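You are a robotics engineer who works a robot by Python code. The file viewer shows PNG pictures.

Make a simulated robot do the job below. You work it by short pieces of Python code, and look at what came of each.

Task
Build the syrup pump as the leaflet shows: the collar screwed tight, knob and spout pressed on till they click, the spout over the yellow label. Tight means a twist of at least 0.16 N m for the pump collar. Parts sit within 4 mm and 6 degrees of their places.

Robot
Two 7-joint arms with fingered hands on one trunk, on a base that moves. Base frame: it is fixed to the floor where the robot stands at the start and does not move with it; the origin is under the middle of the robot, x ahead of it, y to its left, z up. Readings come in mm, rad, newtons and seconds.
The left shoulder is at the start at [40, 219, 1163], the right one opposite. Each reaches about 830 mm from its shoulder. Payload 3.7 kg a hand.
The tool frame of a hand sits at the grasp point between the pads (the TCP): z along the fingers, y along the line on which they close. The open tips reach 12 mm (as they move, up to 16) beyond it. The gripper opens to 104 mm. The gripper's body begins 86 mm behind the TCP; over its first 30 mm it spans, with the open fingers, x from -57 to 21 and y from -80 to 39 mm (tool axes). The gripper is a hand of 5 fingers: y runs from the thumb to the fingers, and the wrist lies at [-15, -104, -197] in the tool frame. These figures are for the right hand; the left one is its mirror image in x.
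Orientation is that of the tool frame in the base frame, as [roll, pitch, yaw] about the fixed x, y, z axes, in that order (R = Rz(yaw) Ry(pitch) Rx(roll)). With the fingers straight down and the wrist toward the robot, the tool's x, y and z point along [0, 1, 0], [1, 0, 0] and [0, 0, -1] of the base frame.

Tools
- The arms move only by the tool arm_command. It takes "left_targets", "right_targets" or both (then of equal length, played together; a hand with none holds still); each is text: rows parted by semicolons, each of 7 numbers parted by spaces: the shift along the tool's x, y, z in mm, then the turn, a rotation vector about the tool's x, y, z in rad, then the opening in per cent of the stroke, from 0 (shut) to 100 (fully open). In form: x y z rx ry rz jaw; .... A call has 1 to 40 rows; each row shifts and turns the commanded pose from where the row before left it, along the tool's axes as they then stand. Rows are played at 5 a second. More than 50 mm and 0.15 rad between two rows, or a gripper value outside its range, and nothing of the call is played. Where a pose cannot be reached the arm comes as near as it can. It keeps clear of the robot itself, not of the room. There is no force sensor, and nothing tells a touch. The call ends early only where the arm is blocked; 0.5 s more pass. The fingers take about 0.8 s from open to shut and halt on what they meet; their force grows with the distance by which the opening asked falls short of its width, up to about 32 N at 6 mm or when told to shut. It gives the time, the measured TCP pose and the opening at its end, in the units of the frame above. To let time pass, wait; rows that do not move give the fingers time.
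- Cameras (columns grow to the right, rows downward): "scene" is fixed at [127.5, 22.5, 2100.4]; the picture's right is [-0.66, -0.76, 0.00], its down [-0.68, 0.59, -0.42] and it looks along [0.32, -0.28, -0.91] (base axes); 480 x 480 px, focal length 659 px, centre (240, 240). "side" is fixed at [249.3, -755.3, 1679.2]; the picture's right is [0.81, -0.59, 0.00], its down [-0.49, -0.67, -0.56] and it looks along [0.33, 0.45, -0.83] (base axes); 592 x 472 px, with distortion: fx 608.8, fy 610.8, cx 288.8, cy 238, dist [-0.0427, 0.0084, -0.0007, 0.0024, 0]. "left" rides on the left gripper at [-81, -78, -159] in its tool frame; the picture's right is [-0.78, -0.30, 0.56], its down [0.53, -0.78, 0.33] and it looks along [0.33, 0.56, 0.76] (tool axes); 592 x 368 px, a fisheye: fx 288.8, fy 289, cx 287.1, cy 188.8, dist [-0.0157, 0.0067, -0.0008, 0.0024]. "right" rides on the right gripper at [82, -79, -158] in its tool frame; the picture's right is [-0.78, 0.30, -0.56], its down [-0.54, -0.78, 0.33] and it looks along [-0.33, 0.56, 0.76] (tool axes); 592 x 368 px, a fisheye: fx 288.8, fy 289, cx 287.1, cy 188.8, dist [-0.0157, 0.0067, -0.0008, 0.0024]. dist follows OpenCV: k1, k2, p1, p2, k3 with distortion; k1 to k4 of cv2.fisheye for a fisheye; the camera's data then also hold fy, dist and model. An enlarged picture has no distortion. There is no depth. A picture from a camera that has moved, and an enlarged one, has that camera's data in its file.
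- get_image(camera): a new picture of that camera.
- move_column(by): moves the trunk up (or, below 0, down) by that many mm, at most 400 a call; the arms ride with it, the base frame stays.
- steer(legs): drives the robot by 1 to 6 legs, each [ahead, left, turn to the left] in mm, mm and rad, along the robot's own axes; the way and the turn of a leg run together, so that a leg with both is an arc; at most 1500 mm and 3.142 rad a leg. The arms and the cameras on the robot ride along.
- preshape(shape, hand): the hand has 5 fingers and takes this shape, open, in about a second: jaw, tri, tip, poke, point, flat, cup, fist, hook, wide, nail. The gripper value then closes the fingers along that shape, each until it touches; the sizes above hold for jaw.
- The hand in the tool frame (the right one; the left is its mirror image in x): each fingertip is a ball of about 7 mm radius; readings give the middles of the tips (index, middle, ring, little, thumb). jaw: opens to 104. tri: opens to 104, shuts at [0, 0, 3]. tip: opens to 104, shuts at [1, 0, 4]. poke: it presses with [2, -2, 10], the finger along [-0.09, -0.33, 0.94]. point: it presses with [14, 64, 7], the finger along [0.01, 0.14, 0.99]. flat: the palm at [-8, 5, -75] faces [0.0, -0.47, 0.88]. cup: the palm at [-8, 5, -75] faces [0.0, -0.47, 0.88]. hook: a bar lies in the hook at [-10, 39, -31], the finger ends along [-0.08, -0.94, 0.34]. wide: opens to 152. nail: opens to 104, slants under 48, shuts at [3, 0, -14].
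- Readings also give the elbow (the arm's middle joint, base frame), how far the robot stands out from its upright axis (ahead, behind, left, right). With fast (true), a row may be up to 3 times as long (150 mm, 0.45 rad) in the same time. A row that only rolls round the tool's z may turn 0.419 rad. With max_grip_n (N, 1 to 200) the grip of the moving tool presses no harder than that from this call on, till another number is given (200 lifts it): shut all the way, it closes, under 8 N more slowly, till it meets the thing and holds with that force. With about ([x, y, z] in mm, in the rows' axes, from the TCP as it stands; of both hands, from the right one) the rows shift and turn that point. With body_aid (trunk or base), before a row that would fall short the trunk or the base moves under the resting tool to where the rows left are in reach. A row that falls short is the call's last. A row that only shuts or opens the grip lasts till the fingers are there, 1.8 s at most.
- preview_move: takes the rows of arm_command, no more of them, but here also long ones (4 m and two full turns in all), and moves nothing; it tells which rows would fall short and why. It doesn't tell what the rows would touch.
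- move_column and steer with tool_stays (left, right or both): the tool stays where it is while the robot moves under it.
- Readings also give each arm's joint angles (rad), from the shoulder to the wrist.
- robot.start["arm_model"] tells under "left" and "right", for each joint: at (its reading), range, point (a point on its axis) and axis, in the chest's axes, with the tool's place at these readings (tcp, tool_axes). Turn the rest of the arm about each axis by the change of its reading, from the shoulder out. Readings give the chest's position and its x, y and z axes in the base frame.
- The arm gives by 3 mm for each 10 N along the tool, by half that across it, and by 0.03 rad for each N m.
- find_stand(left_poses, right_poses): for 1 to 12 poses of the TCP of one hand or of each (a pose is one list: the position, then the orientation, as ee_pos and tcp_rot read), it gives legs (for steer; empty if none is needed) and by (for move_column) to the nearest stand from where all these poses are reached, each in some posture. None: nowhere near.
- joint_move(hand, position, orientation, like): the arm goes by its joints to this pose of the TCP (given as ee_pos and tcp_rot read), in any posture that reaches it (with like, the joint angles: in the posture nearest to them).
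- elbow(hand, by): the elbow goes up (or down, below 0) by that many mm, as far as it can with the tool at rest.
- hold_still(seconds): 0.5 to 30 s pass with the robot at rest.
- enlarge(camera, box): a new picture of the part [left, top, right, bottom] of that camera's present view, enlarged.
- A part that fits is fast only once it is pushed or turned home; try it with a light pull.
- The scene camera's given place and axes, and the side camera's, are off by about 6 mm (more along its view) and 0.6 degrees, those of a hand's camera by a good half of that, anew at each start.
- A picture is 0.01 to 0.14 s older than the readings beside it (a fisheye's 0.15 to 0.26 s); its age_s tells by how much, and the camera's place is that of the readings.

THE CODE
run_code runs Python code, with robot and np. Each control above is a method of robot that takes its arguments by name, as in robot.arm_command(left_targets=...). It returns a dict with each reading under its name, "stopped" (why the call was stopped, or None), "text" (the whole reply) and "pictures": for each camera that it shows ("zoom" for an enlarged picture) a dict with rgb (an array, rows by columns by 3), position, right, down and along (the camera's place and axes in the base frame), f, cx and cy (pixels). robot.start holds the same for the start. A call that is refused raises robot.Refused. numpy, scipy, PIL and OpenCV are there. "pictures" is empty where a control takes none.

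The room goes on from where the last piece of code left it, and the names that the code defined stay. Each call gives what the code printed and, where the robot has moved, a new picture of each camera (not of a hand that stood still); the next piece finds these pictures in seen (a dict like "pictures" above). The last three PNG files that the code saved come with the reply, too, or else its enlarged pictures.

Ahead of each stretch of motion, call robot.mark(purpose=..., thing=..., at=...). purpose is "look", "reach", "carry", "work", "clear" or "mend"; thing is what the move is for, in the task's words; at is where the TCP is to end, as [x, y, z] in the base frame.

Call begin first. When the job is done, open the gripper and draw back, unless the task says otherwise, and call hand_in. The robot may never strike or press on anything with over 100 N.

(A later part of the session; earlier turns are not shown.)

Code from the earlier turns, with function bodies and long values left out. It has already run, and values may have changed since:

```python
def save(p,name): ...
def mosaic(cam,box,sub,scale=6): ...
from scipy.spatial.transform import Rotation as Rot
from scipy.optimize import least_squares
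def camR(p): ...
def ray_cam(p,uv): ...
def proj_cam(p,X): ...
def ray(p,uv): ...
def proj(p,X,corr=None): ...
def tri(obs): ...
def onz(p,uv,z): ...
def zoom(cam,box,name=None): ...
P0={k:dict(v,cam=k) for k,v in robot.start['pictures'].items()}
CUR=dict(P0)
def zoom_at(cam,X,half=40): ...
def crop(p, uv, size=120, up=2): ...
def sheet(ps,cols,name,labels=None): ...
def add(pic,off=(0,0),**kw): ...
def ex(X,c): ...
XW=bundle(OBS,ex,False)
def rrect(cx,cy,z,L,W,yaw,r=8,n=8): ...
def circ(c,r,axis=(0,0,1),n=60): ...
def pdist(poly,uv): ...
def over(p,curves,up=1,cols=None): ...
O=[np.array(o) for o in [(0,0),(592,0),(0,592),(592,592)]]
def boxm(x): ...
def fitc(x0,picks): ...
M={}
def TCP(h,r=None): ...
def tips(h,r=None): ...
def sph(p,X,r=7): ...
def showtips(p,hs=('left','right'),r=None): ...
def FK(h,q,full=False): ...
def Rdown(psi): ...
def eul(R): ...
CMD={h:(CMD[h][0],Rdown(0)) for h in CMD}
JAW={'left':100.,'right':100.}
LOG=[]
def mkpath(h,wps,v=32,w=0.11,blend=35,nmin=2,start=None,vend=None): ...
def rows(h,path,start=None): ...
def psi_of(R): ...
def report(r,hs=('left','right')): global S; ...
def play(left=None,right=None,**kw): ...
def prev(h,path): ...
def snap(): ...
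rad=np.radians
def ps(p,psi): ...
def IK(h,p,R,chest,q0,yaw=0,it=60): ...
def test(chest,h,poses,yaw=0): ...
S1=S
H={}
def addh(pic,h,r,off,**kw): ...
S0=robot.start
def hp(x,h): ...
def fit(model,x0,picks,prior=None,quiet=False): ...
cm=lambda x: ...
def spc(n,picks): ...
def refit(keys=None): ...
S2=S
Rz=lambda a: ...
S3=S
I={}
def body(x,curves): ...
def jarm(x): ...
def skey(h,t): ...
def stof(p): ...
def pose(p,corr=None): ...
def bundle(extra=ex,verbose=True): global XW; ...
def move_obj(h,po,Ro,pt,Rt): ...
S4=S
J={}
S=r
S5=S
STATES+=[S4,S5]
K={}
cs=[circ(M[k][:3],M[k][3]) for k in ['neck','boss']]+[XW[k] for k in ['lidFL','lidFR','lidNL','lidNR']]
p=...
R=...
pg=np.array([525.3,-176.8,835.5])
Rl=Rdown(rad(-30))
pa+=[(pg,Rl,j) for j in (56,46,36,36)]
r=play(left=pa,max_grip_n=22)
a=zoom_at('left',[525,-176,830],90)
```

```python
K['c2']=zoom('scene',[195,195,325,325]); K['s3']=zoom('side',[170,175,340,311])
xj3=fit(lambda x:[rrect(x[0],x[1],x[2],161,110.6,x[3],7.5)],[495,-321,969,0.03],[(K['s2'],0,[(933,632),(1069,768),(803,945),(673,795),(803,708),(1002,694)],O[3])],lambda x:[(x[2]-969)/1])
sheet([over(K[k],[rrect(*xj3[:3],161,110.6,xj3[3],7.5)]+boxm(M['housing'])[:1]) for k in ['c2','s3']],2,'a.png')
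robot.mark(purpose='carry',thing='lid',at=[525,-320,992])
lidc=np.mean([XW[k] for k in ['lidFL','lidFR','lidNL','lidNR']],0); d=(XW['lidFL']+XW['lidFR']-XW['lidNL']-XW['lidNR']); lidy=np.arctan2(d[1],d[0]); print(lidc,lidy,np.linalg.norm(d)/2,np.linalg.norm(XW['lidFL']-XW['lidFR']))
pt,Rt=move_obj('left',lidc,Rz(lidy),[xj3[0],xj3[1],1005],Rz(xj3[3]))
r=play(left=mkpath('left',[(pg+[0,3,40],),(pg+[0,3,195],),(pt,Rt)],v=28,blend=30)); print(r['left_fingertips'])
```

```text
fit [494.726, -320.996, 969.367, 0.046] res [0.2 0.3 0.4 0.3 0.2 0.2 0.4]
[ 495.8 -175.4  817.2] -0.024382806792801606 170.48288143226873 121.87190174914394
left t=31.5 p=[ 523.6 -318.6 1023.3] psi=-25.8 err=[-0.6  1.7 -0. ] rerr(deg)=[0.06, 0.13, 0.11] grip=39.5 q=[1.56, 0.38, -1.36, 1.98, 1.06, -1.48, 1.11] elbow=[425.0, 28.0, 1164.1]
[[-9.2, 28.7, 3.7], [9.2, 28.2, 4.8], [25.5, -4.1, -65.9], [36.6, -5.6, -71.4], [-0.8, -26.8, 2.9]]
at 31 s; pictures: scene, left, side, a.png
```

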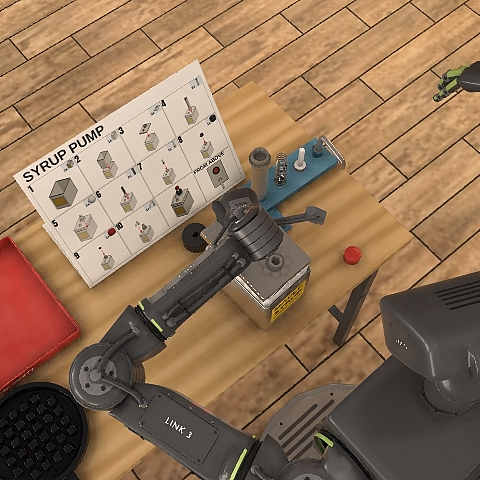

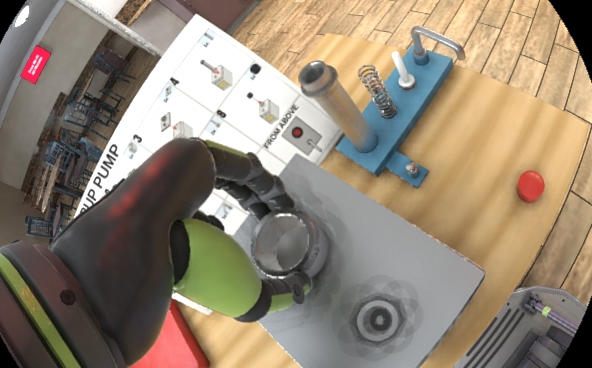

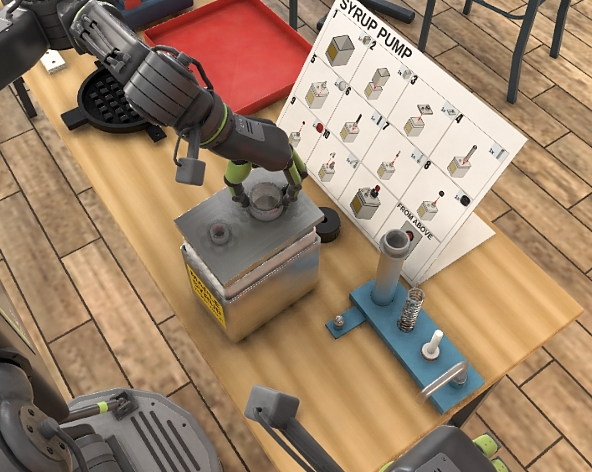

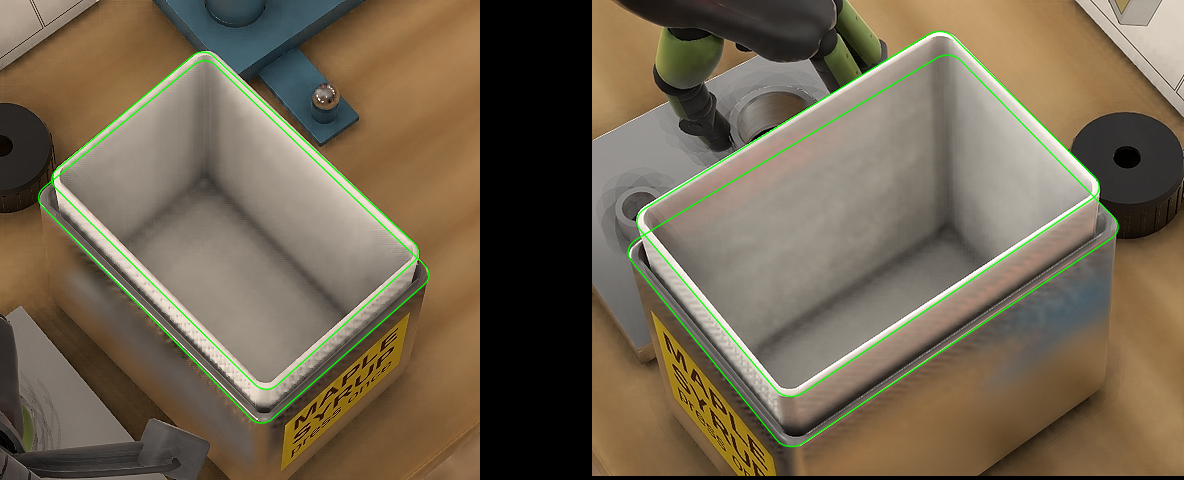

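```python
snap(); S6=S; STATES.append(S6)
N={}
N['c']=zoom('scene',[205,205,325,325]); N['s']=zoom('side',[165,170,340,310]); N['l']=zoom('left',[240,130,500,368]); N['r']=zoom('right',[0,0,100,110])
sheet([N[k] for k in ['c','s','l','r']],2,'a.png')
N['l2']=zoom('left',[290,20,480,200]); N['r2']=zoom('right',[0,10,45,75]);N['l3']=zoom('left',[170,5,350,170]);N['l4']=zoom('left',[490,150,570,230])
sheet([N[k] for k in ['l2','r2','l3','l4']],2,'b.png')
```

```text
at 31 s; pictures: a.png, b.png
```

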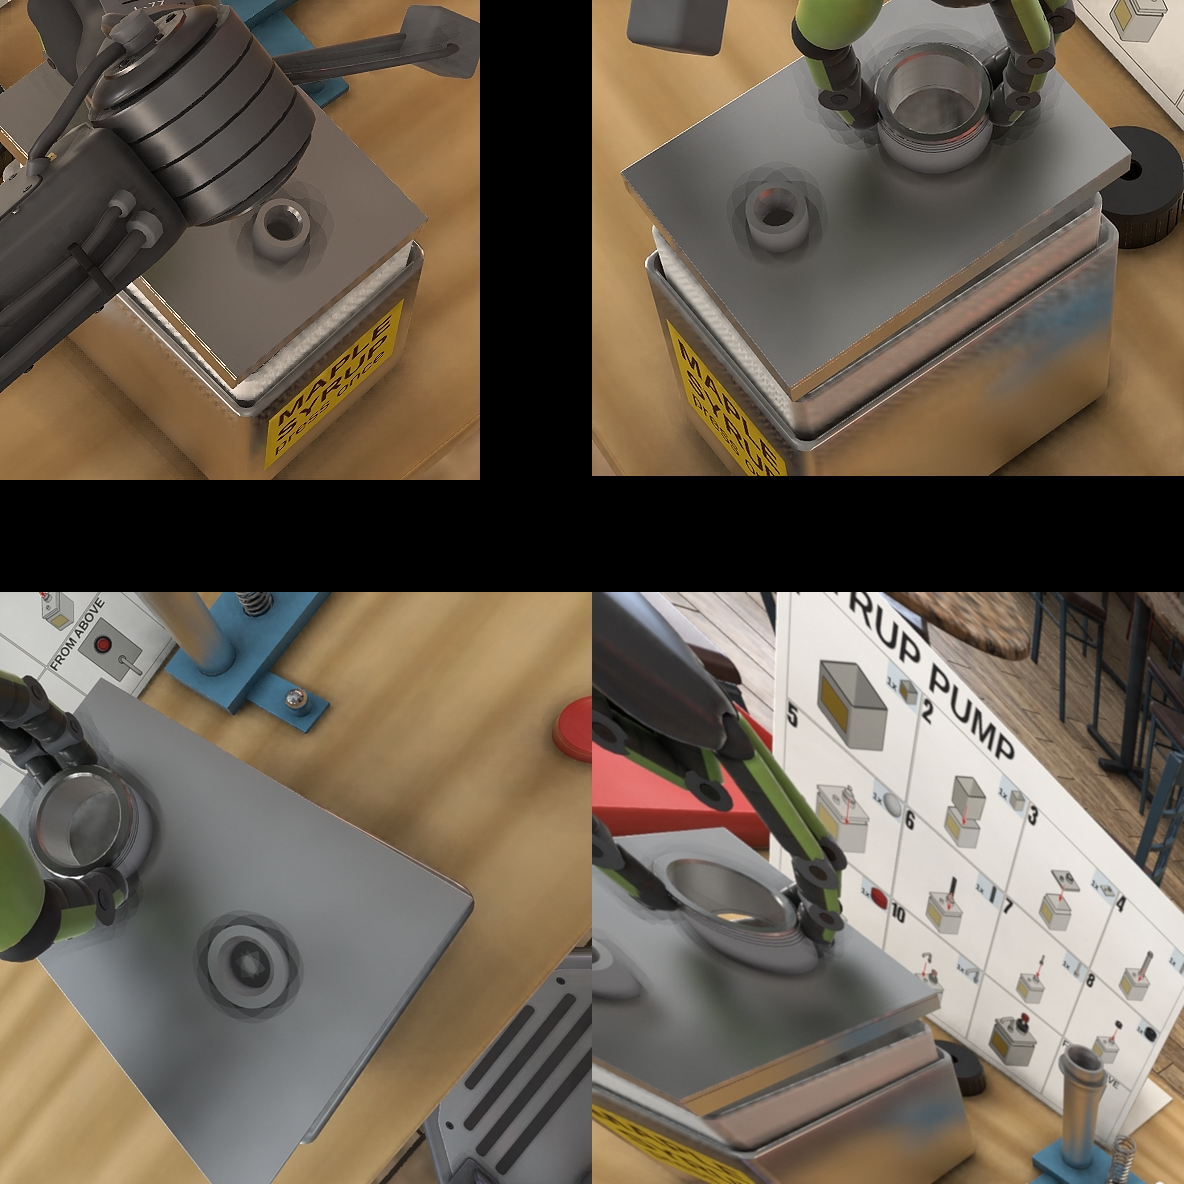

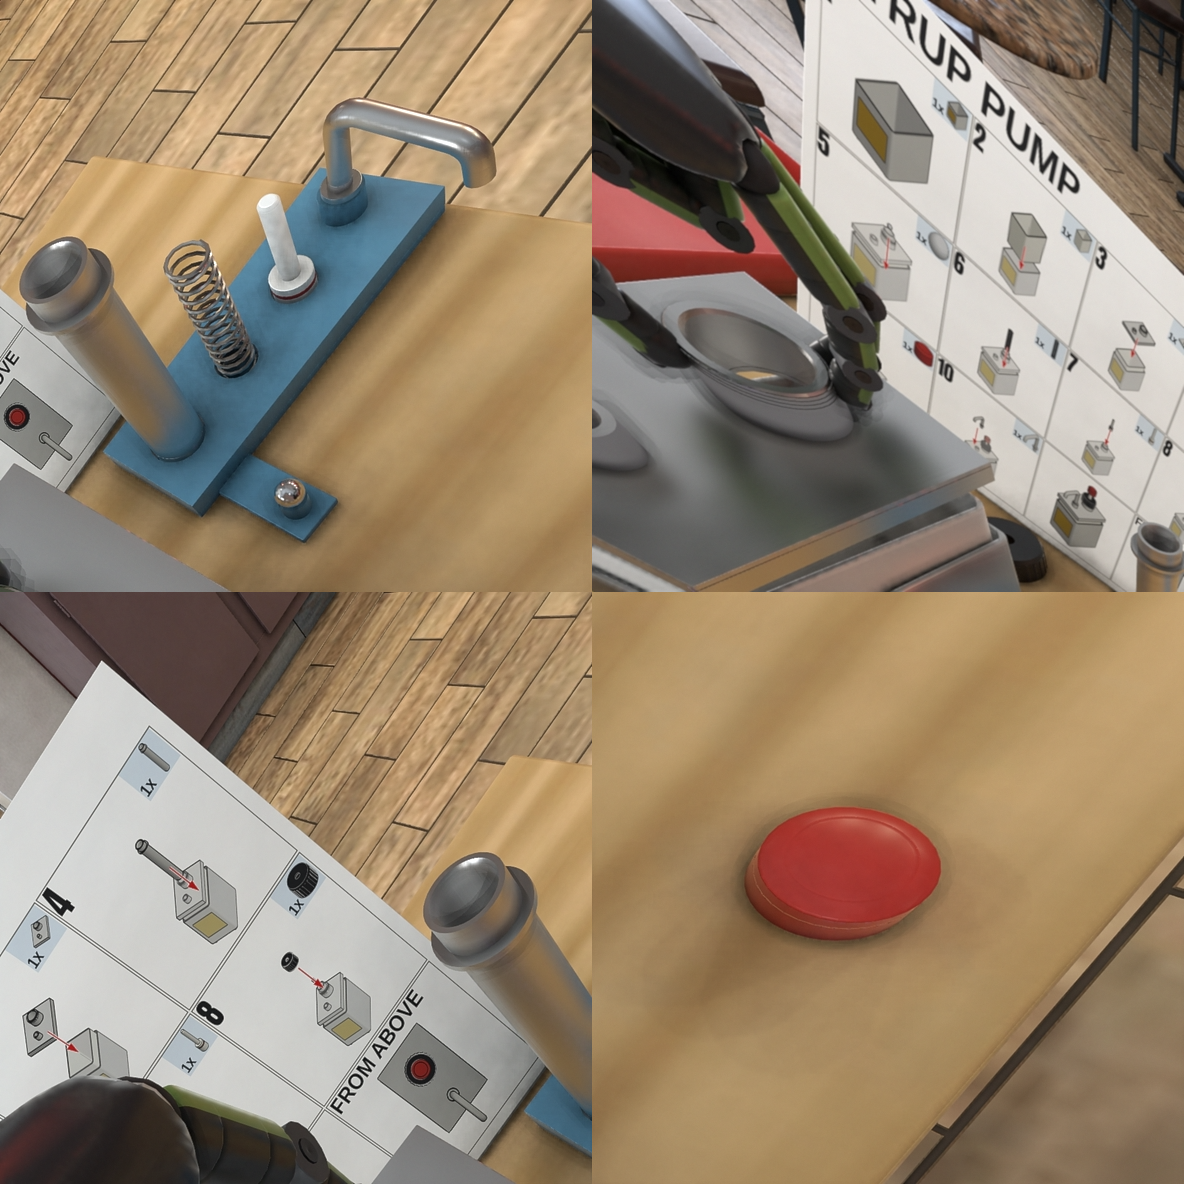

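```python
add(N['l2'],(0,0),ball=(289,493),tabL=(306,538),tabR=(337,495),rackFL=(104,452),rackNR=(444,187))
add(N['l3'],(0,592),leafTR=(101,660),gTR=(149,726),gR1=(297,851),gR2=(426,962),g8=(190,1010),g12=(326,1108),g4=(37,899))
bundle(verbose=False); refit(['housing','cyl_top','cyl_fl','cyl_hole','spr_top','pis_top','knob_top','col_hole']); print(XW['ball'])
def fitpts(local,x0,obs,prior=None):
    def res(x):
        R=Rot.from_rotvec(x[3:6]).as_matrix(); r=[]
        for p,k,uv,off,w in obs: r+=list((proj(p,R@np.array(local[k])+x[:3])-(np.array(uv)-off))*w)
        return np.array(r+(list(prior(x)) if prior else []))
    s=least_squares(res,x0,loss='soft_l1',x_scale='jac'); print('fit',s.x.round(3).tolist(),res(s.x)); return s.x
LID={'FL':(85.2,61,0),'FR':(85.2,-61,0),'NL':(-85.2,61,0),'NR':(-85.2,-61,0),'neck':(29.5,0,26),'boss':(-48.3,0,16)}
xl=fitpts(LID,[495,-321,1005,0,0,.04],[(N['s'],'NL',(621,174),O[1],1),(N['s'],'NR',(792,388),O[1],1),(N['s'],'FR',(1130,155),O[1],1),(N['s'],'boss',(777,205),O[1],1),(N['s'],'neck',(933,90),O[1],1),
(N['c'],'NR',(428,218),O[0],1),(N['c'],'NL',(237,383),O[0],1),(N['c'],'boss',(283,224),O[0],1),(N['r'],'FR',(940,996),O[3],.3),(N['r'],'NR',(672,1099),O[3],.3),(N['r'],'FL',(724,827),O[3],.3),(N['l'],'FR',(100,679),O[2],.3),(N['l'],'NR',(470,898),O[2],.3)])
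xj3=fit(lambda x:[rrect(x[0],x[1],x[2],161,110.6,x[3],7.5)],[495,-321,969,0.03],[(K['s2'],0,[(933,632),(1069,768),(803,945),(673,795),(803,708),(1002,694)],O[3]),(K['c2'],0,[(205,52),(418,251),(266,389),(53,180),(310,150),(130,114)],O[0])])
```

```text
scene [2.6 6.6 6.6] [0.42, -0.83, -0.16]
side [-2.2 -6.8 -0.2] [0.17, 0.02, -0.09]
left [ 1.4 -2.3  2.2] [0.02, -0.13, -0.04]
right [ 4.2 -3.8  1.1] [0.02, 0.23, 0.0]
left [ 419.6  -72.9 1085.6] [-0.1  0.2  0.1] [0.06, 0.14, 0.11]
left [507.3 -23.2 986.1] [ 0.  -0.2  0.3] [0.03, 0.16, -0.14]
left [ 523.6 -318.6 1023.3] [ 0.3 -0.2 -0.4] [0.06, 0.08, -0.16]
left [ 561.4 -322.1 1109.6] [-0.1  0.1 -0.1] [-0.32, -0.08, 0.16]
right [ 320.3 -433.3 1125.6] [-0.2  0.2  0.4] [0.1, -0.14, -0.03]
right [ 404.4 -724.7 1125.3] [ 0.2 -0.2 -0.4] [-0.16, 0.09, -0.04]
cost 113.54126468275116 {'wl': array([ -25.4,  -25.1, -137.5]), 'fl': array([ -25.4,   -0.5, -118.9]), 'fi': array([  -1.2,   -0.5, -119.1]), 'wi': array([  -1.1,  -25.2, -137.4])}
housing [495.333, -320.893, 943.032, 172.735, 122.193, 0.033, 809.246, 7.495]
cyl_top [ 647.7 -458.9  986.6   17.6]
cyl_fl [ 647.6 -458.8  973.4   22.5]
cyl_hole [ 648.3 -458.8  824.2   18.7]
spr_top [ 644.3 -518.7  918.8   12.2]
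pis_top [ 642.1 -576.   892.3    5.8]
knob_top [ 412.6 -516.3  822.1   17.9]
col_hole [ 660.3 -290.4  832.5    6.8]
[ 562.8 -453.9  830.4]
fit [497.726, -317.468, 1000.426, 0.084, -0.058, 0.036] [-1.2 -1.7  0.1 -0.1  0.8 -0.7 -1.2  2.8 -1.3  2.   0.1 -1.5 -2.1 -2.8 -1.6  0.7 -0.6 -0.2  3.5  0.9 -0.3  0.9  1.7 -0.4  4.1 -2.9]
fit [494.449, -320.859, 969.95, 0.04] res [ 0.5  0.1  0.1 -0.2  0.1  0.4  0.1  0.1 -0.8 -0.6 -3.  -4.3]
at 31 s; pictures: none, as the robot has not moved
```

```python
JC=np.array([494.6,-320.9]); JY=0.042
pt,Rt=move_obj('left',xl[:3],Rot.from_rotvec(xl[3:6]).as_matrix(),[*JC,986],Rz(JY))
r=play(left=mkpath('left',[(pt+[0,0,7],Rt),(pt,Rt)],v=8,w=.05,blend=4))
snap(); S7=S; STATES.append(S7)
N2={}
N2['c']=zoom('scene',[205,205,325,325]); N2['s']=zoom('side',[165,170,340,310]); N2['l']=zoom('left',[240,130,500,368]); N2['r']=zoom('right',[0,0,100,110])
def lidcurves(x):
    return body(x,[rrect(0,0,0,170.4,122,0,.1,2),rrect(0,0,-12,170.4,122,0,.1,2),circ((29.5,0,26),24.3),circ((-48.3,0,16),12.3)])
sheet([over(N2[k],lidcurves(np.r_[JC,986,0,0,JY])) for k in ['c','s','l','r']],2,'a.png')
sheet([N2[k] for k in ['c','s']],2,'b.png')
```

```text
left t=32.7 p=[ 522.4 -322.3 1008.2] psi=-25.6 err=[ 0.  -0.6  0.7] rerr(deg)=[-0.07, 0.02, 0.03] grip=39.5 q=[1.49, 0.43, -1.34, 1.98, 1.06, -1.4, 1.12] elbow=[418.1, 41.1, 1145.7]
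at 33 s; pictures: scene, left, side, a.png, b.png
```

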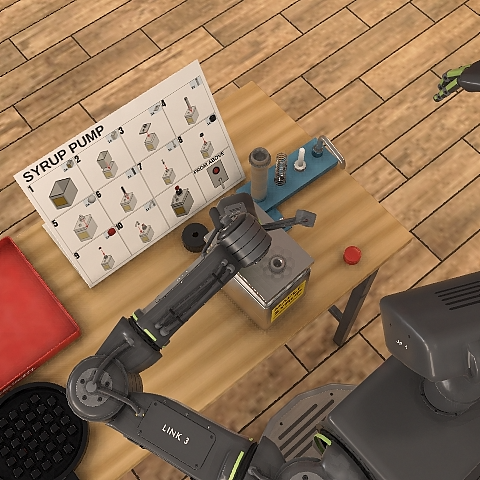

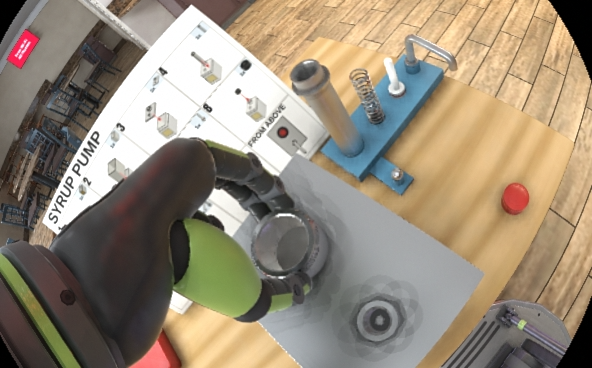

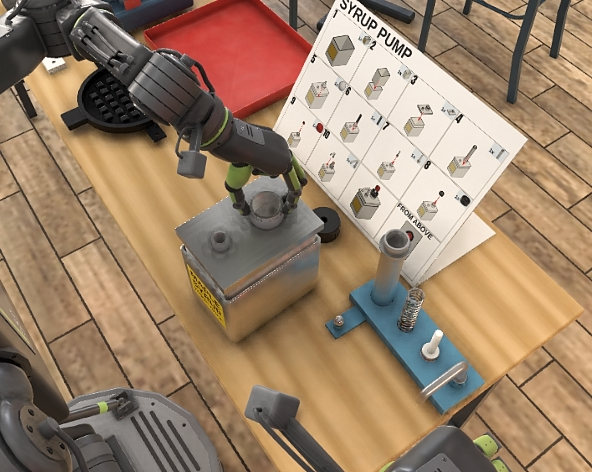

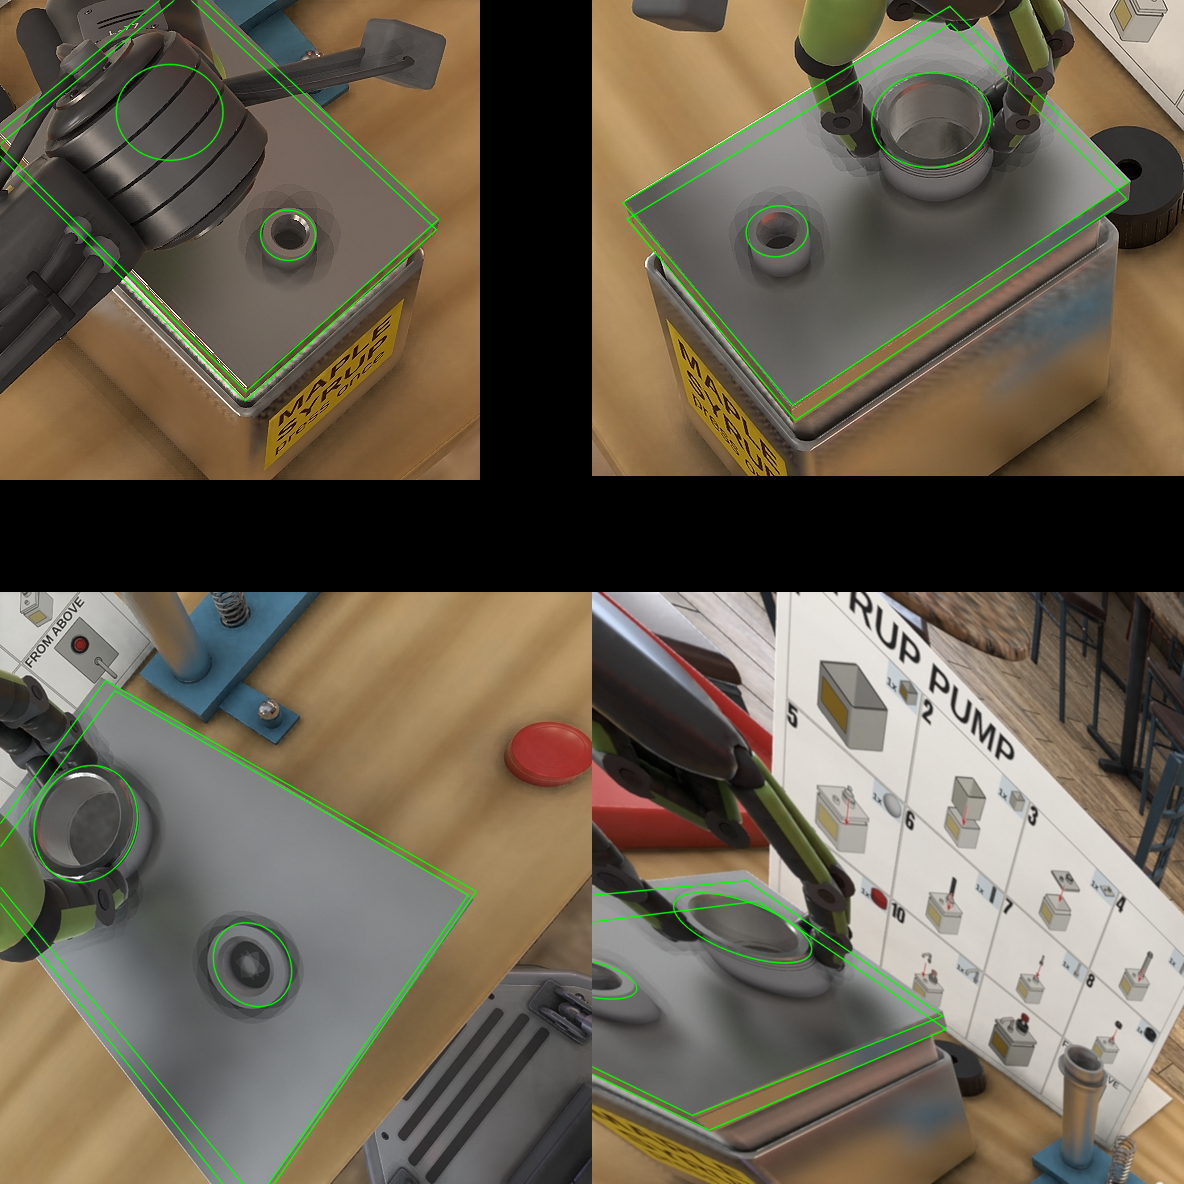

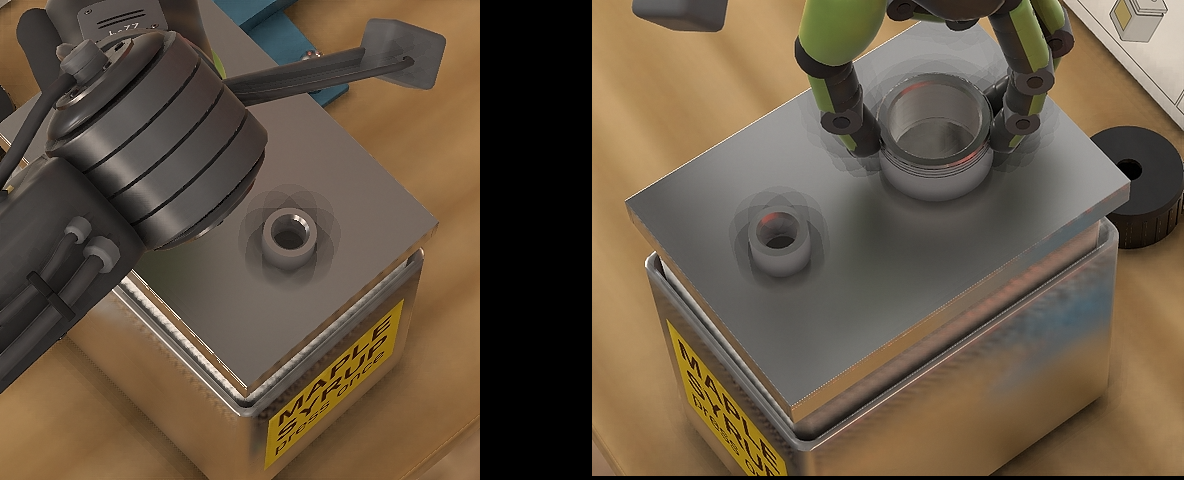

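```python
p,R=CMD['left']
r=play(left=mkpath('left',[(p+[-0.5,-0.2,-15],)],v=5)); print(r['left_fingertips'])
snap()
N3={}
N3['c']=zoom('scene',[205,205,325,325]); N3['s']=zoom('side',[165,170,340,310]); N3['r']=zoom('right',[0,0,100,110])
sheet([over(N3[k],lidcurves(np.r_[JC,974,0,0,JY])) for k in ['c','s','r']]+[N3['s']],2,'a.png')
```

```text
left t=34.2 p=[ 522.6 -321.4  994.1] psi=-25.5 err=[0.7 0.5 1.6] rerr(deg)=[-0.07, 0.15, 0.19] grip=39.9 q=[1.46, 0.43, -1.36, 1.99, 1.02, -1.39, 1.13] elbow=[417.6, 42.2, 1137.7]
[[-9.2, 28.7, 3.7], [9.2, 28.2, 4.8], [25.5, -4.1, -65.9], [36.6, -5.6, -71.4], [-0.8, -26.8, 2.9]]
at 34 s; pictures: scene, left, side, a.png
```

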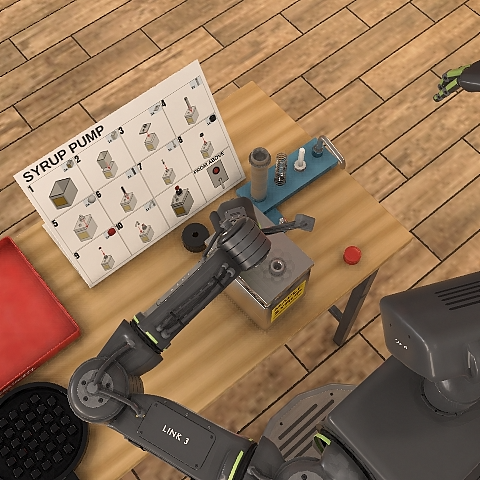

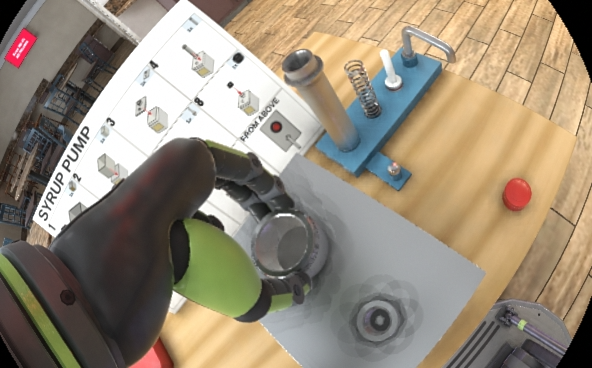

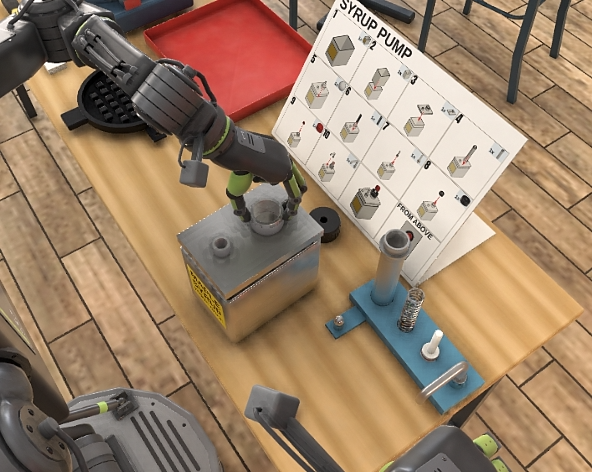

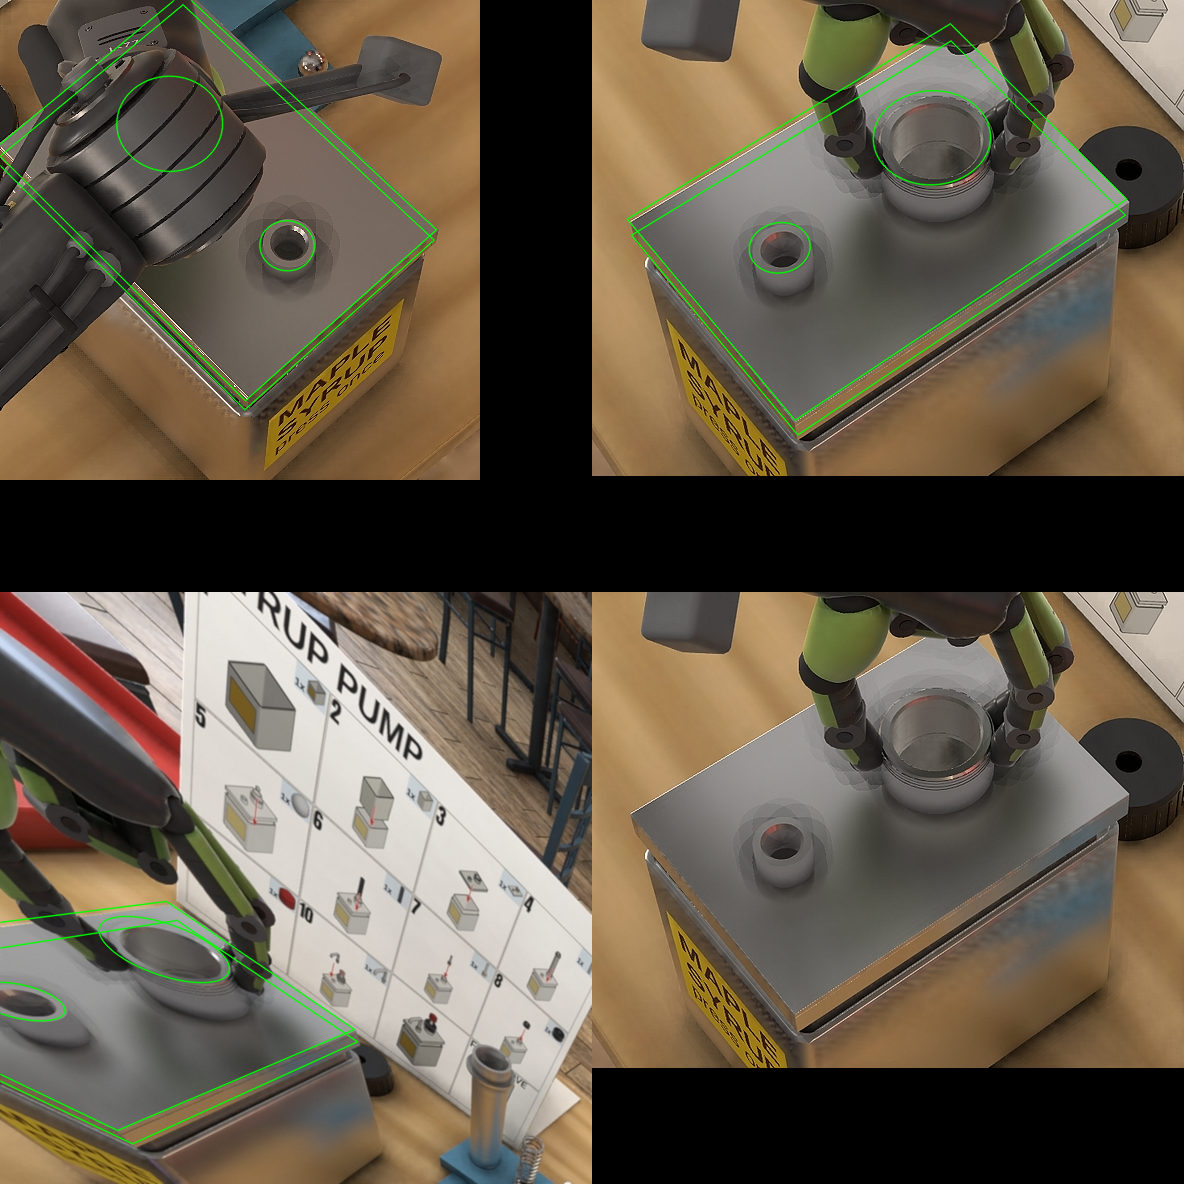

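```python
CMD['right']=(np.array([403.6,-724.5,1125.0]),Rdown(0.004))
Rc=Rdown(rad(25))
pc=np.array([647.7,-458.9,985.])
print(prev('right',mkpath('right',[(pc+[-10,-10,75],Rc),(pc,Rc),(pc+[0,0,210],),((524,-320,1195),),((524,-320,1015),)],v=45)))
p,R=CMD['left']
print(prev('left',mkpath('left',[(p+[0,0,45],R),((590,-150,1015),Rdown(rad(-90)))])))
```

```text
right hand would fall short: row 19 (row 19: joint 2 at its end (1 is at the shoulder); short by 37.0 mm and 0.0 rad; another posture of the arm reaches the last pose; with body_aid the robot looks for a place from which the rows are in reach)
right fingertips at the last pose, as now bent (base frame): [[573.0, -289.0, 1015.0], [581.0, -304.0, 1014.0], [588.0, -319.0, 1018.0], [593.0, -333.0, 1037.0], [469.0, -343.0, 1016.0]]
every row is in reach
left fingertips at the last pose, as now bent (base frame): [[581.0, -178.0, 1012.0], [599.0, -178.0, 1012.0], [615.0, -146.0, 1082.0], [627.0, -145.0, 1087.0], [590.0, -123.0, 1013.0]]
at 34 s; pictures: scene, side
```

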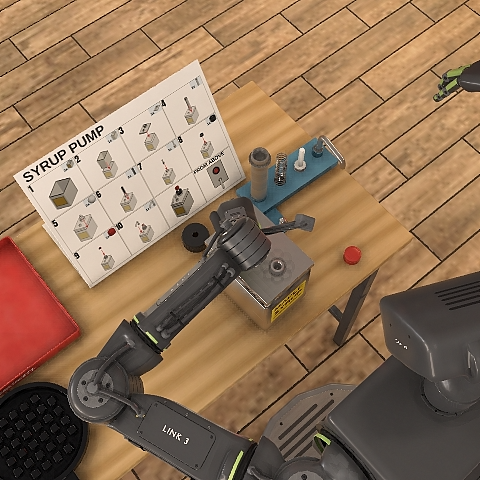

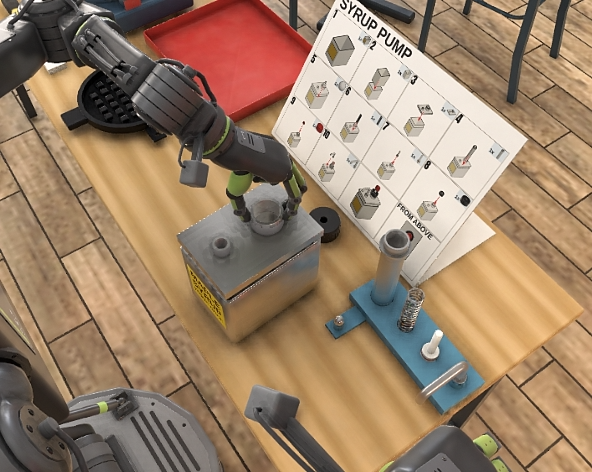

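```python
CH=np.array([83.3,-294.2,1162.])
ppre=pc+[-3,-3,55]
qg,e,el=IK('right',ppre,Rc,CH,[1.21,0.76,-1.05,1.78,1.02,-1.33,0.56]); print(qg.round(2).tolist(),e,el)
q0=np.array(S['right_joint angles'])
for s in np.linspace(0,1,9):
    t,Q,pts,ax=FK('right',q0+(qg-q0)*s,True); print(round(s,2),t+CH,Q[:,2].round(2).tolist(),pts[3]+CH)
q=qg
for P in [pc,pc+[0,0,200],(524,-320,1190),(524,-320,1015)]:
    q,e,el=IK('right',P,Rc,CH,q); print(q.round(2).tolist(),e,el)
```

```text
[1.48, 0.78, -1.21, 1.66, 1.27, -1.28, 0.43] 3.9476765627158657e-13 [ 360.5 -720.2 1150.3]
0.0 [ 400.4 -723.1 1127.7] [0.0, -0.0, -1.0] [ 165.1 -812.3 1072.8]
0.12 [ 440.1 -698.  1112.8] [-0.0, 0.09, -1.0] [ 188.9 -804.9 1063.4]
0.25 [ 479.  -666.1 1100.1] [-0.01, 0.16, -0.99] [ 215.4 -796.  1059. ]
0.38 [ 515.5 -628.8 1089.4] [-0.03, 0.2, -0.98] [ 243.3 -785.7 1060.1]
0.5 [ 548.3 -588.3 1079.9] [-0.04, 0.21, -0.98] [ 271.4 -774.2 1067.1]
0.62 [ 576.7 -547.6 1070.7] [-0.05, 0.2, -0.98] [ 298.3 -761.6 1080. ]
0.75 [ 601.3 -510.4 1060.8] [-0.05, 0.16, -0.99] [ 322.9 -748.2 1098.5]
0.88 [ 623.3 -480.5 1050.3] [-0.03, 0.09, -1.0] [ 343.9 -734.3 1122.2]
1.0 [ 644.7 -461.9 1040. ] [0.0, 0.0, -1.0] [ 360.5 -720.2 1150.3]
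[1.41, 0.79, -1.28, 1.68, 1.2, -1.16, 0.46] 4.2837993684446346e-13 [ 356.6 -722.6 1131.3]
[1.93, 0.68, -1.4, 1.42, 1.58, -1.39, 0.35] 3.341286332834309e-13 [ 362.6 -695.3 1257.7]
[2.13, 0.53, -1.49, 1.81, 1.62, -1.39, 0.93] 3.7629571448389856e-13 [ 362.1 -652.6 1315.3]
[1.74, 0.58, -1.59, 2.08, 1.15, -1.27, 1.15] 1.704017631859305e-13 [ 393.8 -668.2 1210.7]
at 34 s; pictures: none, as the robot has not moved
```

```python
p,R=CMD['left']
robot.mark(purpose='clear',thing='lid',at=[600,-150,1005])
pa=[(p+[0,0,1],R,50),(p+[0,0,2],R,66)]; JAW['left']=66
pa+=mkpath('left',[(p+[0,0,45],R,72),((600,-150,1005),Rdown(rad(-92)),76)],start=(pa[-1][0],R),v=32)
r=play(left=pa)
robot.mark(purpose='reach',thing='cylinder',at=pc.tolist())
r=robot.preshape(shape='tri',hand='right'); JAW['right']=100
r=robot.joint_move(hand='right',position=ppre.tolist(),orientation=eul(Rc),like=qg.tolist()); CMD['right']=(ppre.copy(),Rc); report(r); LOG.append(r)
snap(); S8=S; STATES.append(S8)
Q={}
Q['r']=zoom_at('right',pc,70); Q['l']=zoom_at('left',[524,-320,990],70); Q['c']=zoom_at('scene',pc+[-30,0,90],55); Q['s']=zoom_at('side',pc+[-30,0,90],70)
cs=[circ(M[k][:3],M[k][3]) for k in ['cyl_top','cyl_fl','spr_top','pis_top']]
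sheet([showtips(over(Q[k],cs+lidcurves(np.r_[JC,972,0,0,JY])),['right']) for k in ['c','s','r','l']],2,'a.png')
```

```text
left t=37.7 p=[ 601.8 -149.6 1006.1] psi=-91.9 err=[1.8 0.4 1.1] rerr(deg)=[-0.09, -0.05, 0.11] grip=79.9 q=[1.4, 0.66, -1.13, 1.36, 1.88, -1.47, -0.91] elbow=[380.3, 106.9, 1124.8]
left t=42.9 p=[ 600.8 -149.  1006.1] psi=-91.9 err=[0.8 1.  1.1] rerr(deg)=[-0.03, -0.23, 0.11] grip=79.9 q=[1.39, 0.66, -1.13, 1.37, 1.87, -1.47, -0.91] elbow=[378.2, 110.4, 1126.0]
right t=42.9 p=[ 643.8 -463.2 1040.1] psi=25.1 err=[-0.9 -1.3  0.1] rerr(deg)=[0.01, 0.11, 0.11] grip=102.1 q=[1.45, 0.78, -1.16, 1.68, 1.25, -1.32, 0.43] elbow=[361.5, -720.7, 1144.0]
state? 3.498459532711352
state? 3.189983542136292
state? 3.498459532711352
state? 3.189983542136292
at 43 s; pictures: scene, right, left, side, a.png
```

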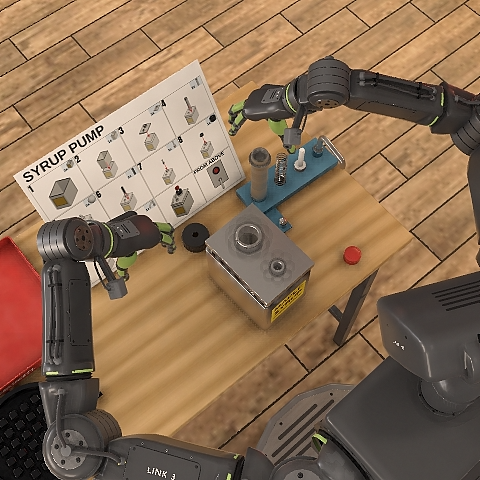

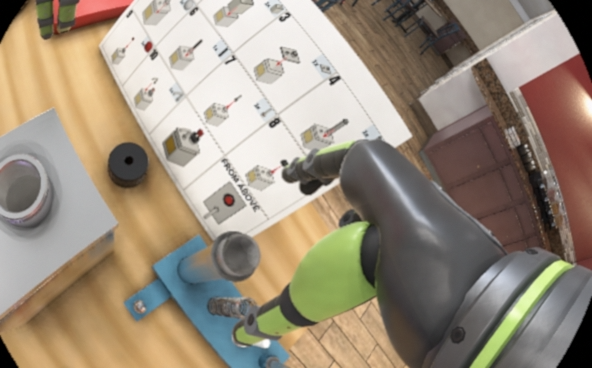

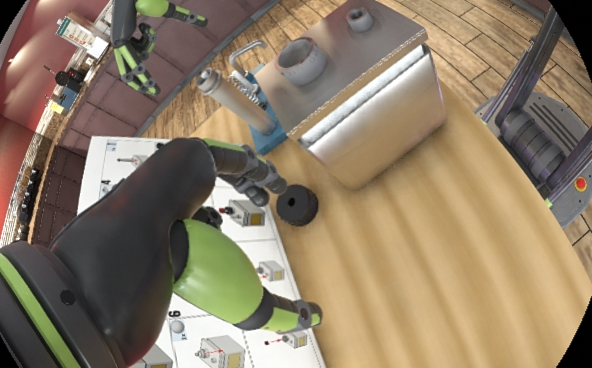

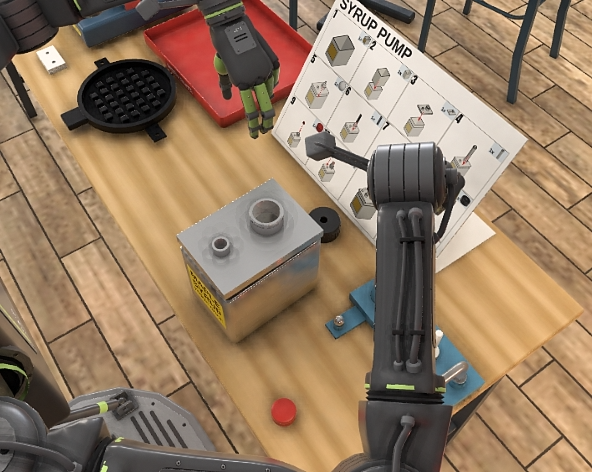

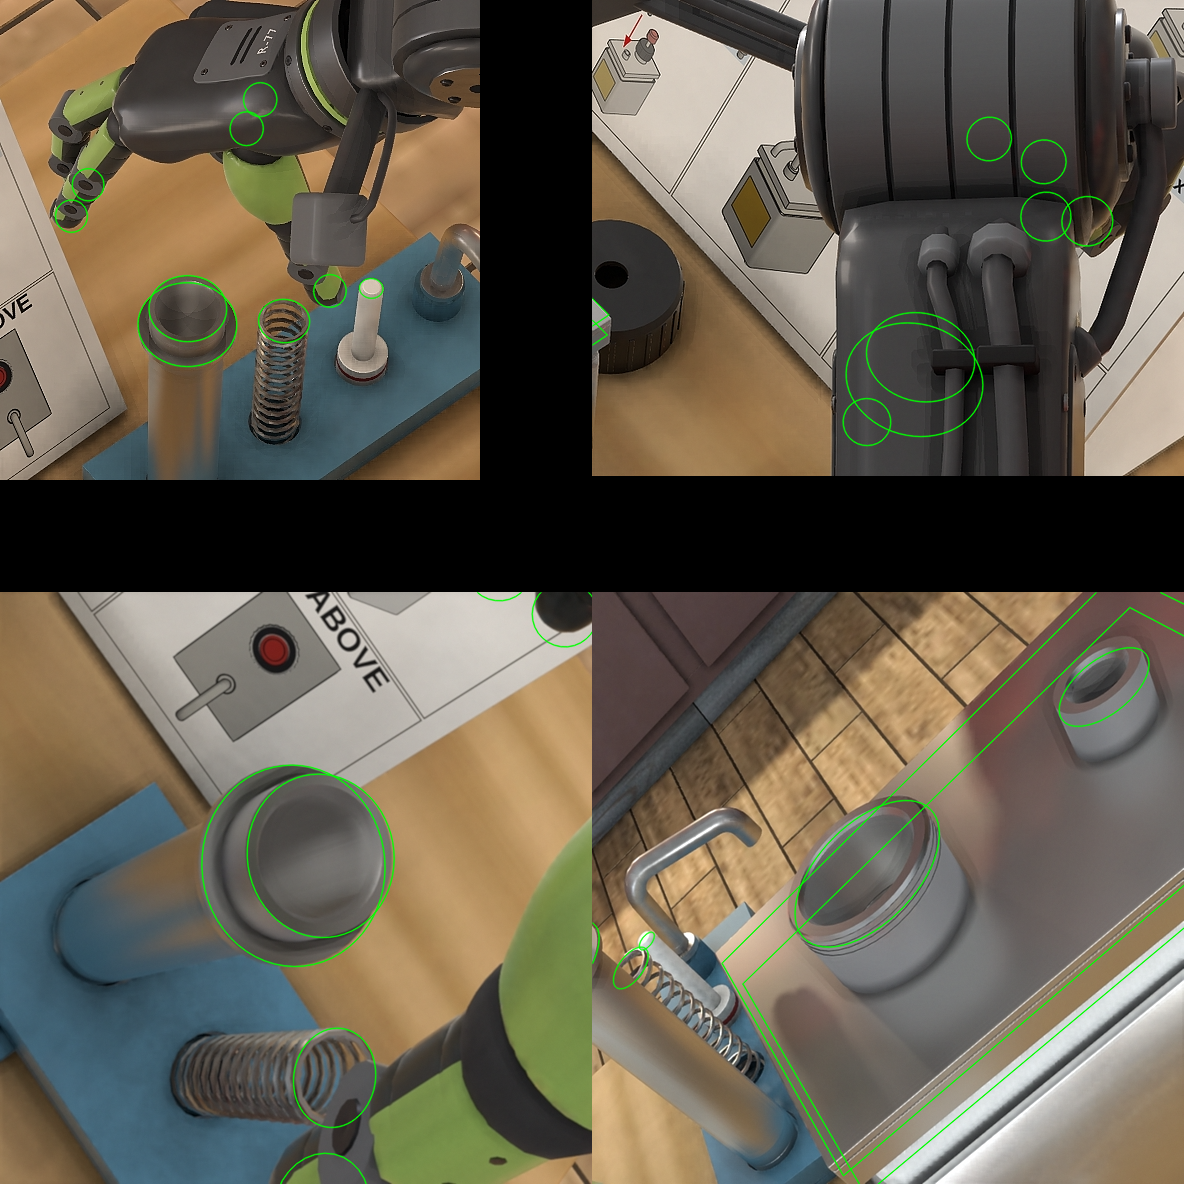

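```python
Q['c2']=zoom('scene',[220,210,300,290]); Q['s2']=zoom('side',[200,190,298,268]); Q['l2']=zoom('left',[240,0,440,150]); Q['r2']=zoom('right',[0,100,130,250])
sheet([Q[k] for k in ['c2','s2','l2','r2']],2,'a.png')
Q['c3']=zoom('scene',[195,195,325,325]); Q['s3']=zoom('side',[165,170,340,310]); Q['c4']=zoom('scene',[90,195,190,295]); Q['s4']=zoom('side',[195,10,295,90])
sheet([Q[k] for k in ['c3','s3','c4','s4']],2,'b.png')
```

```text
at 43 s; pictures: a.png, b.png
```

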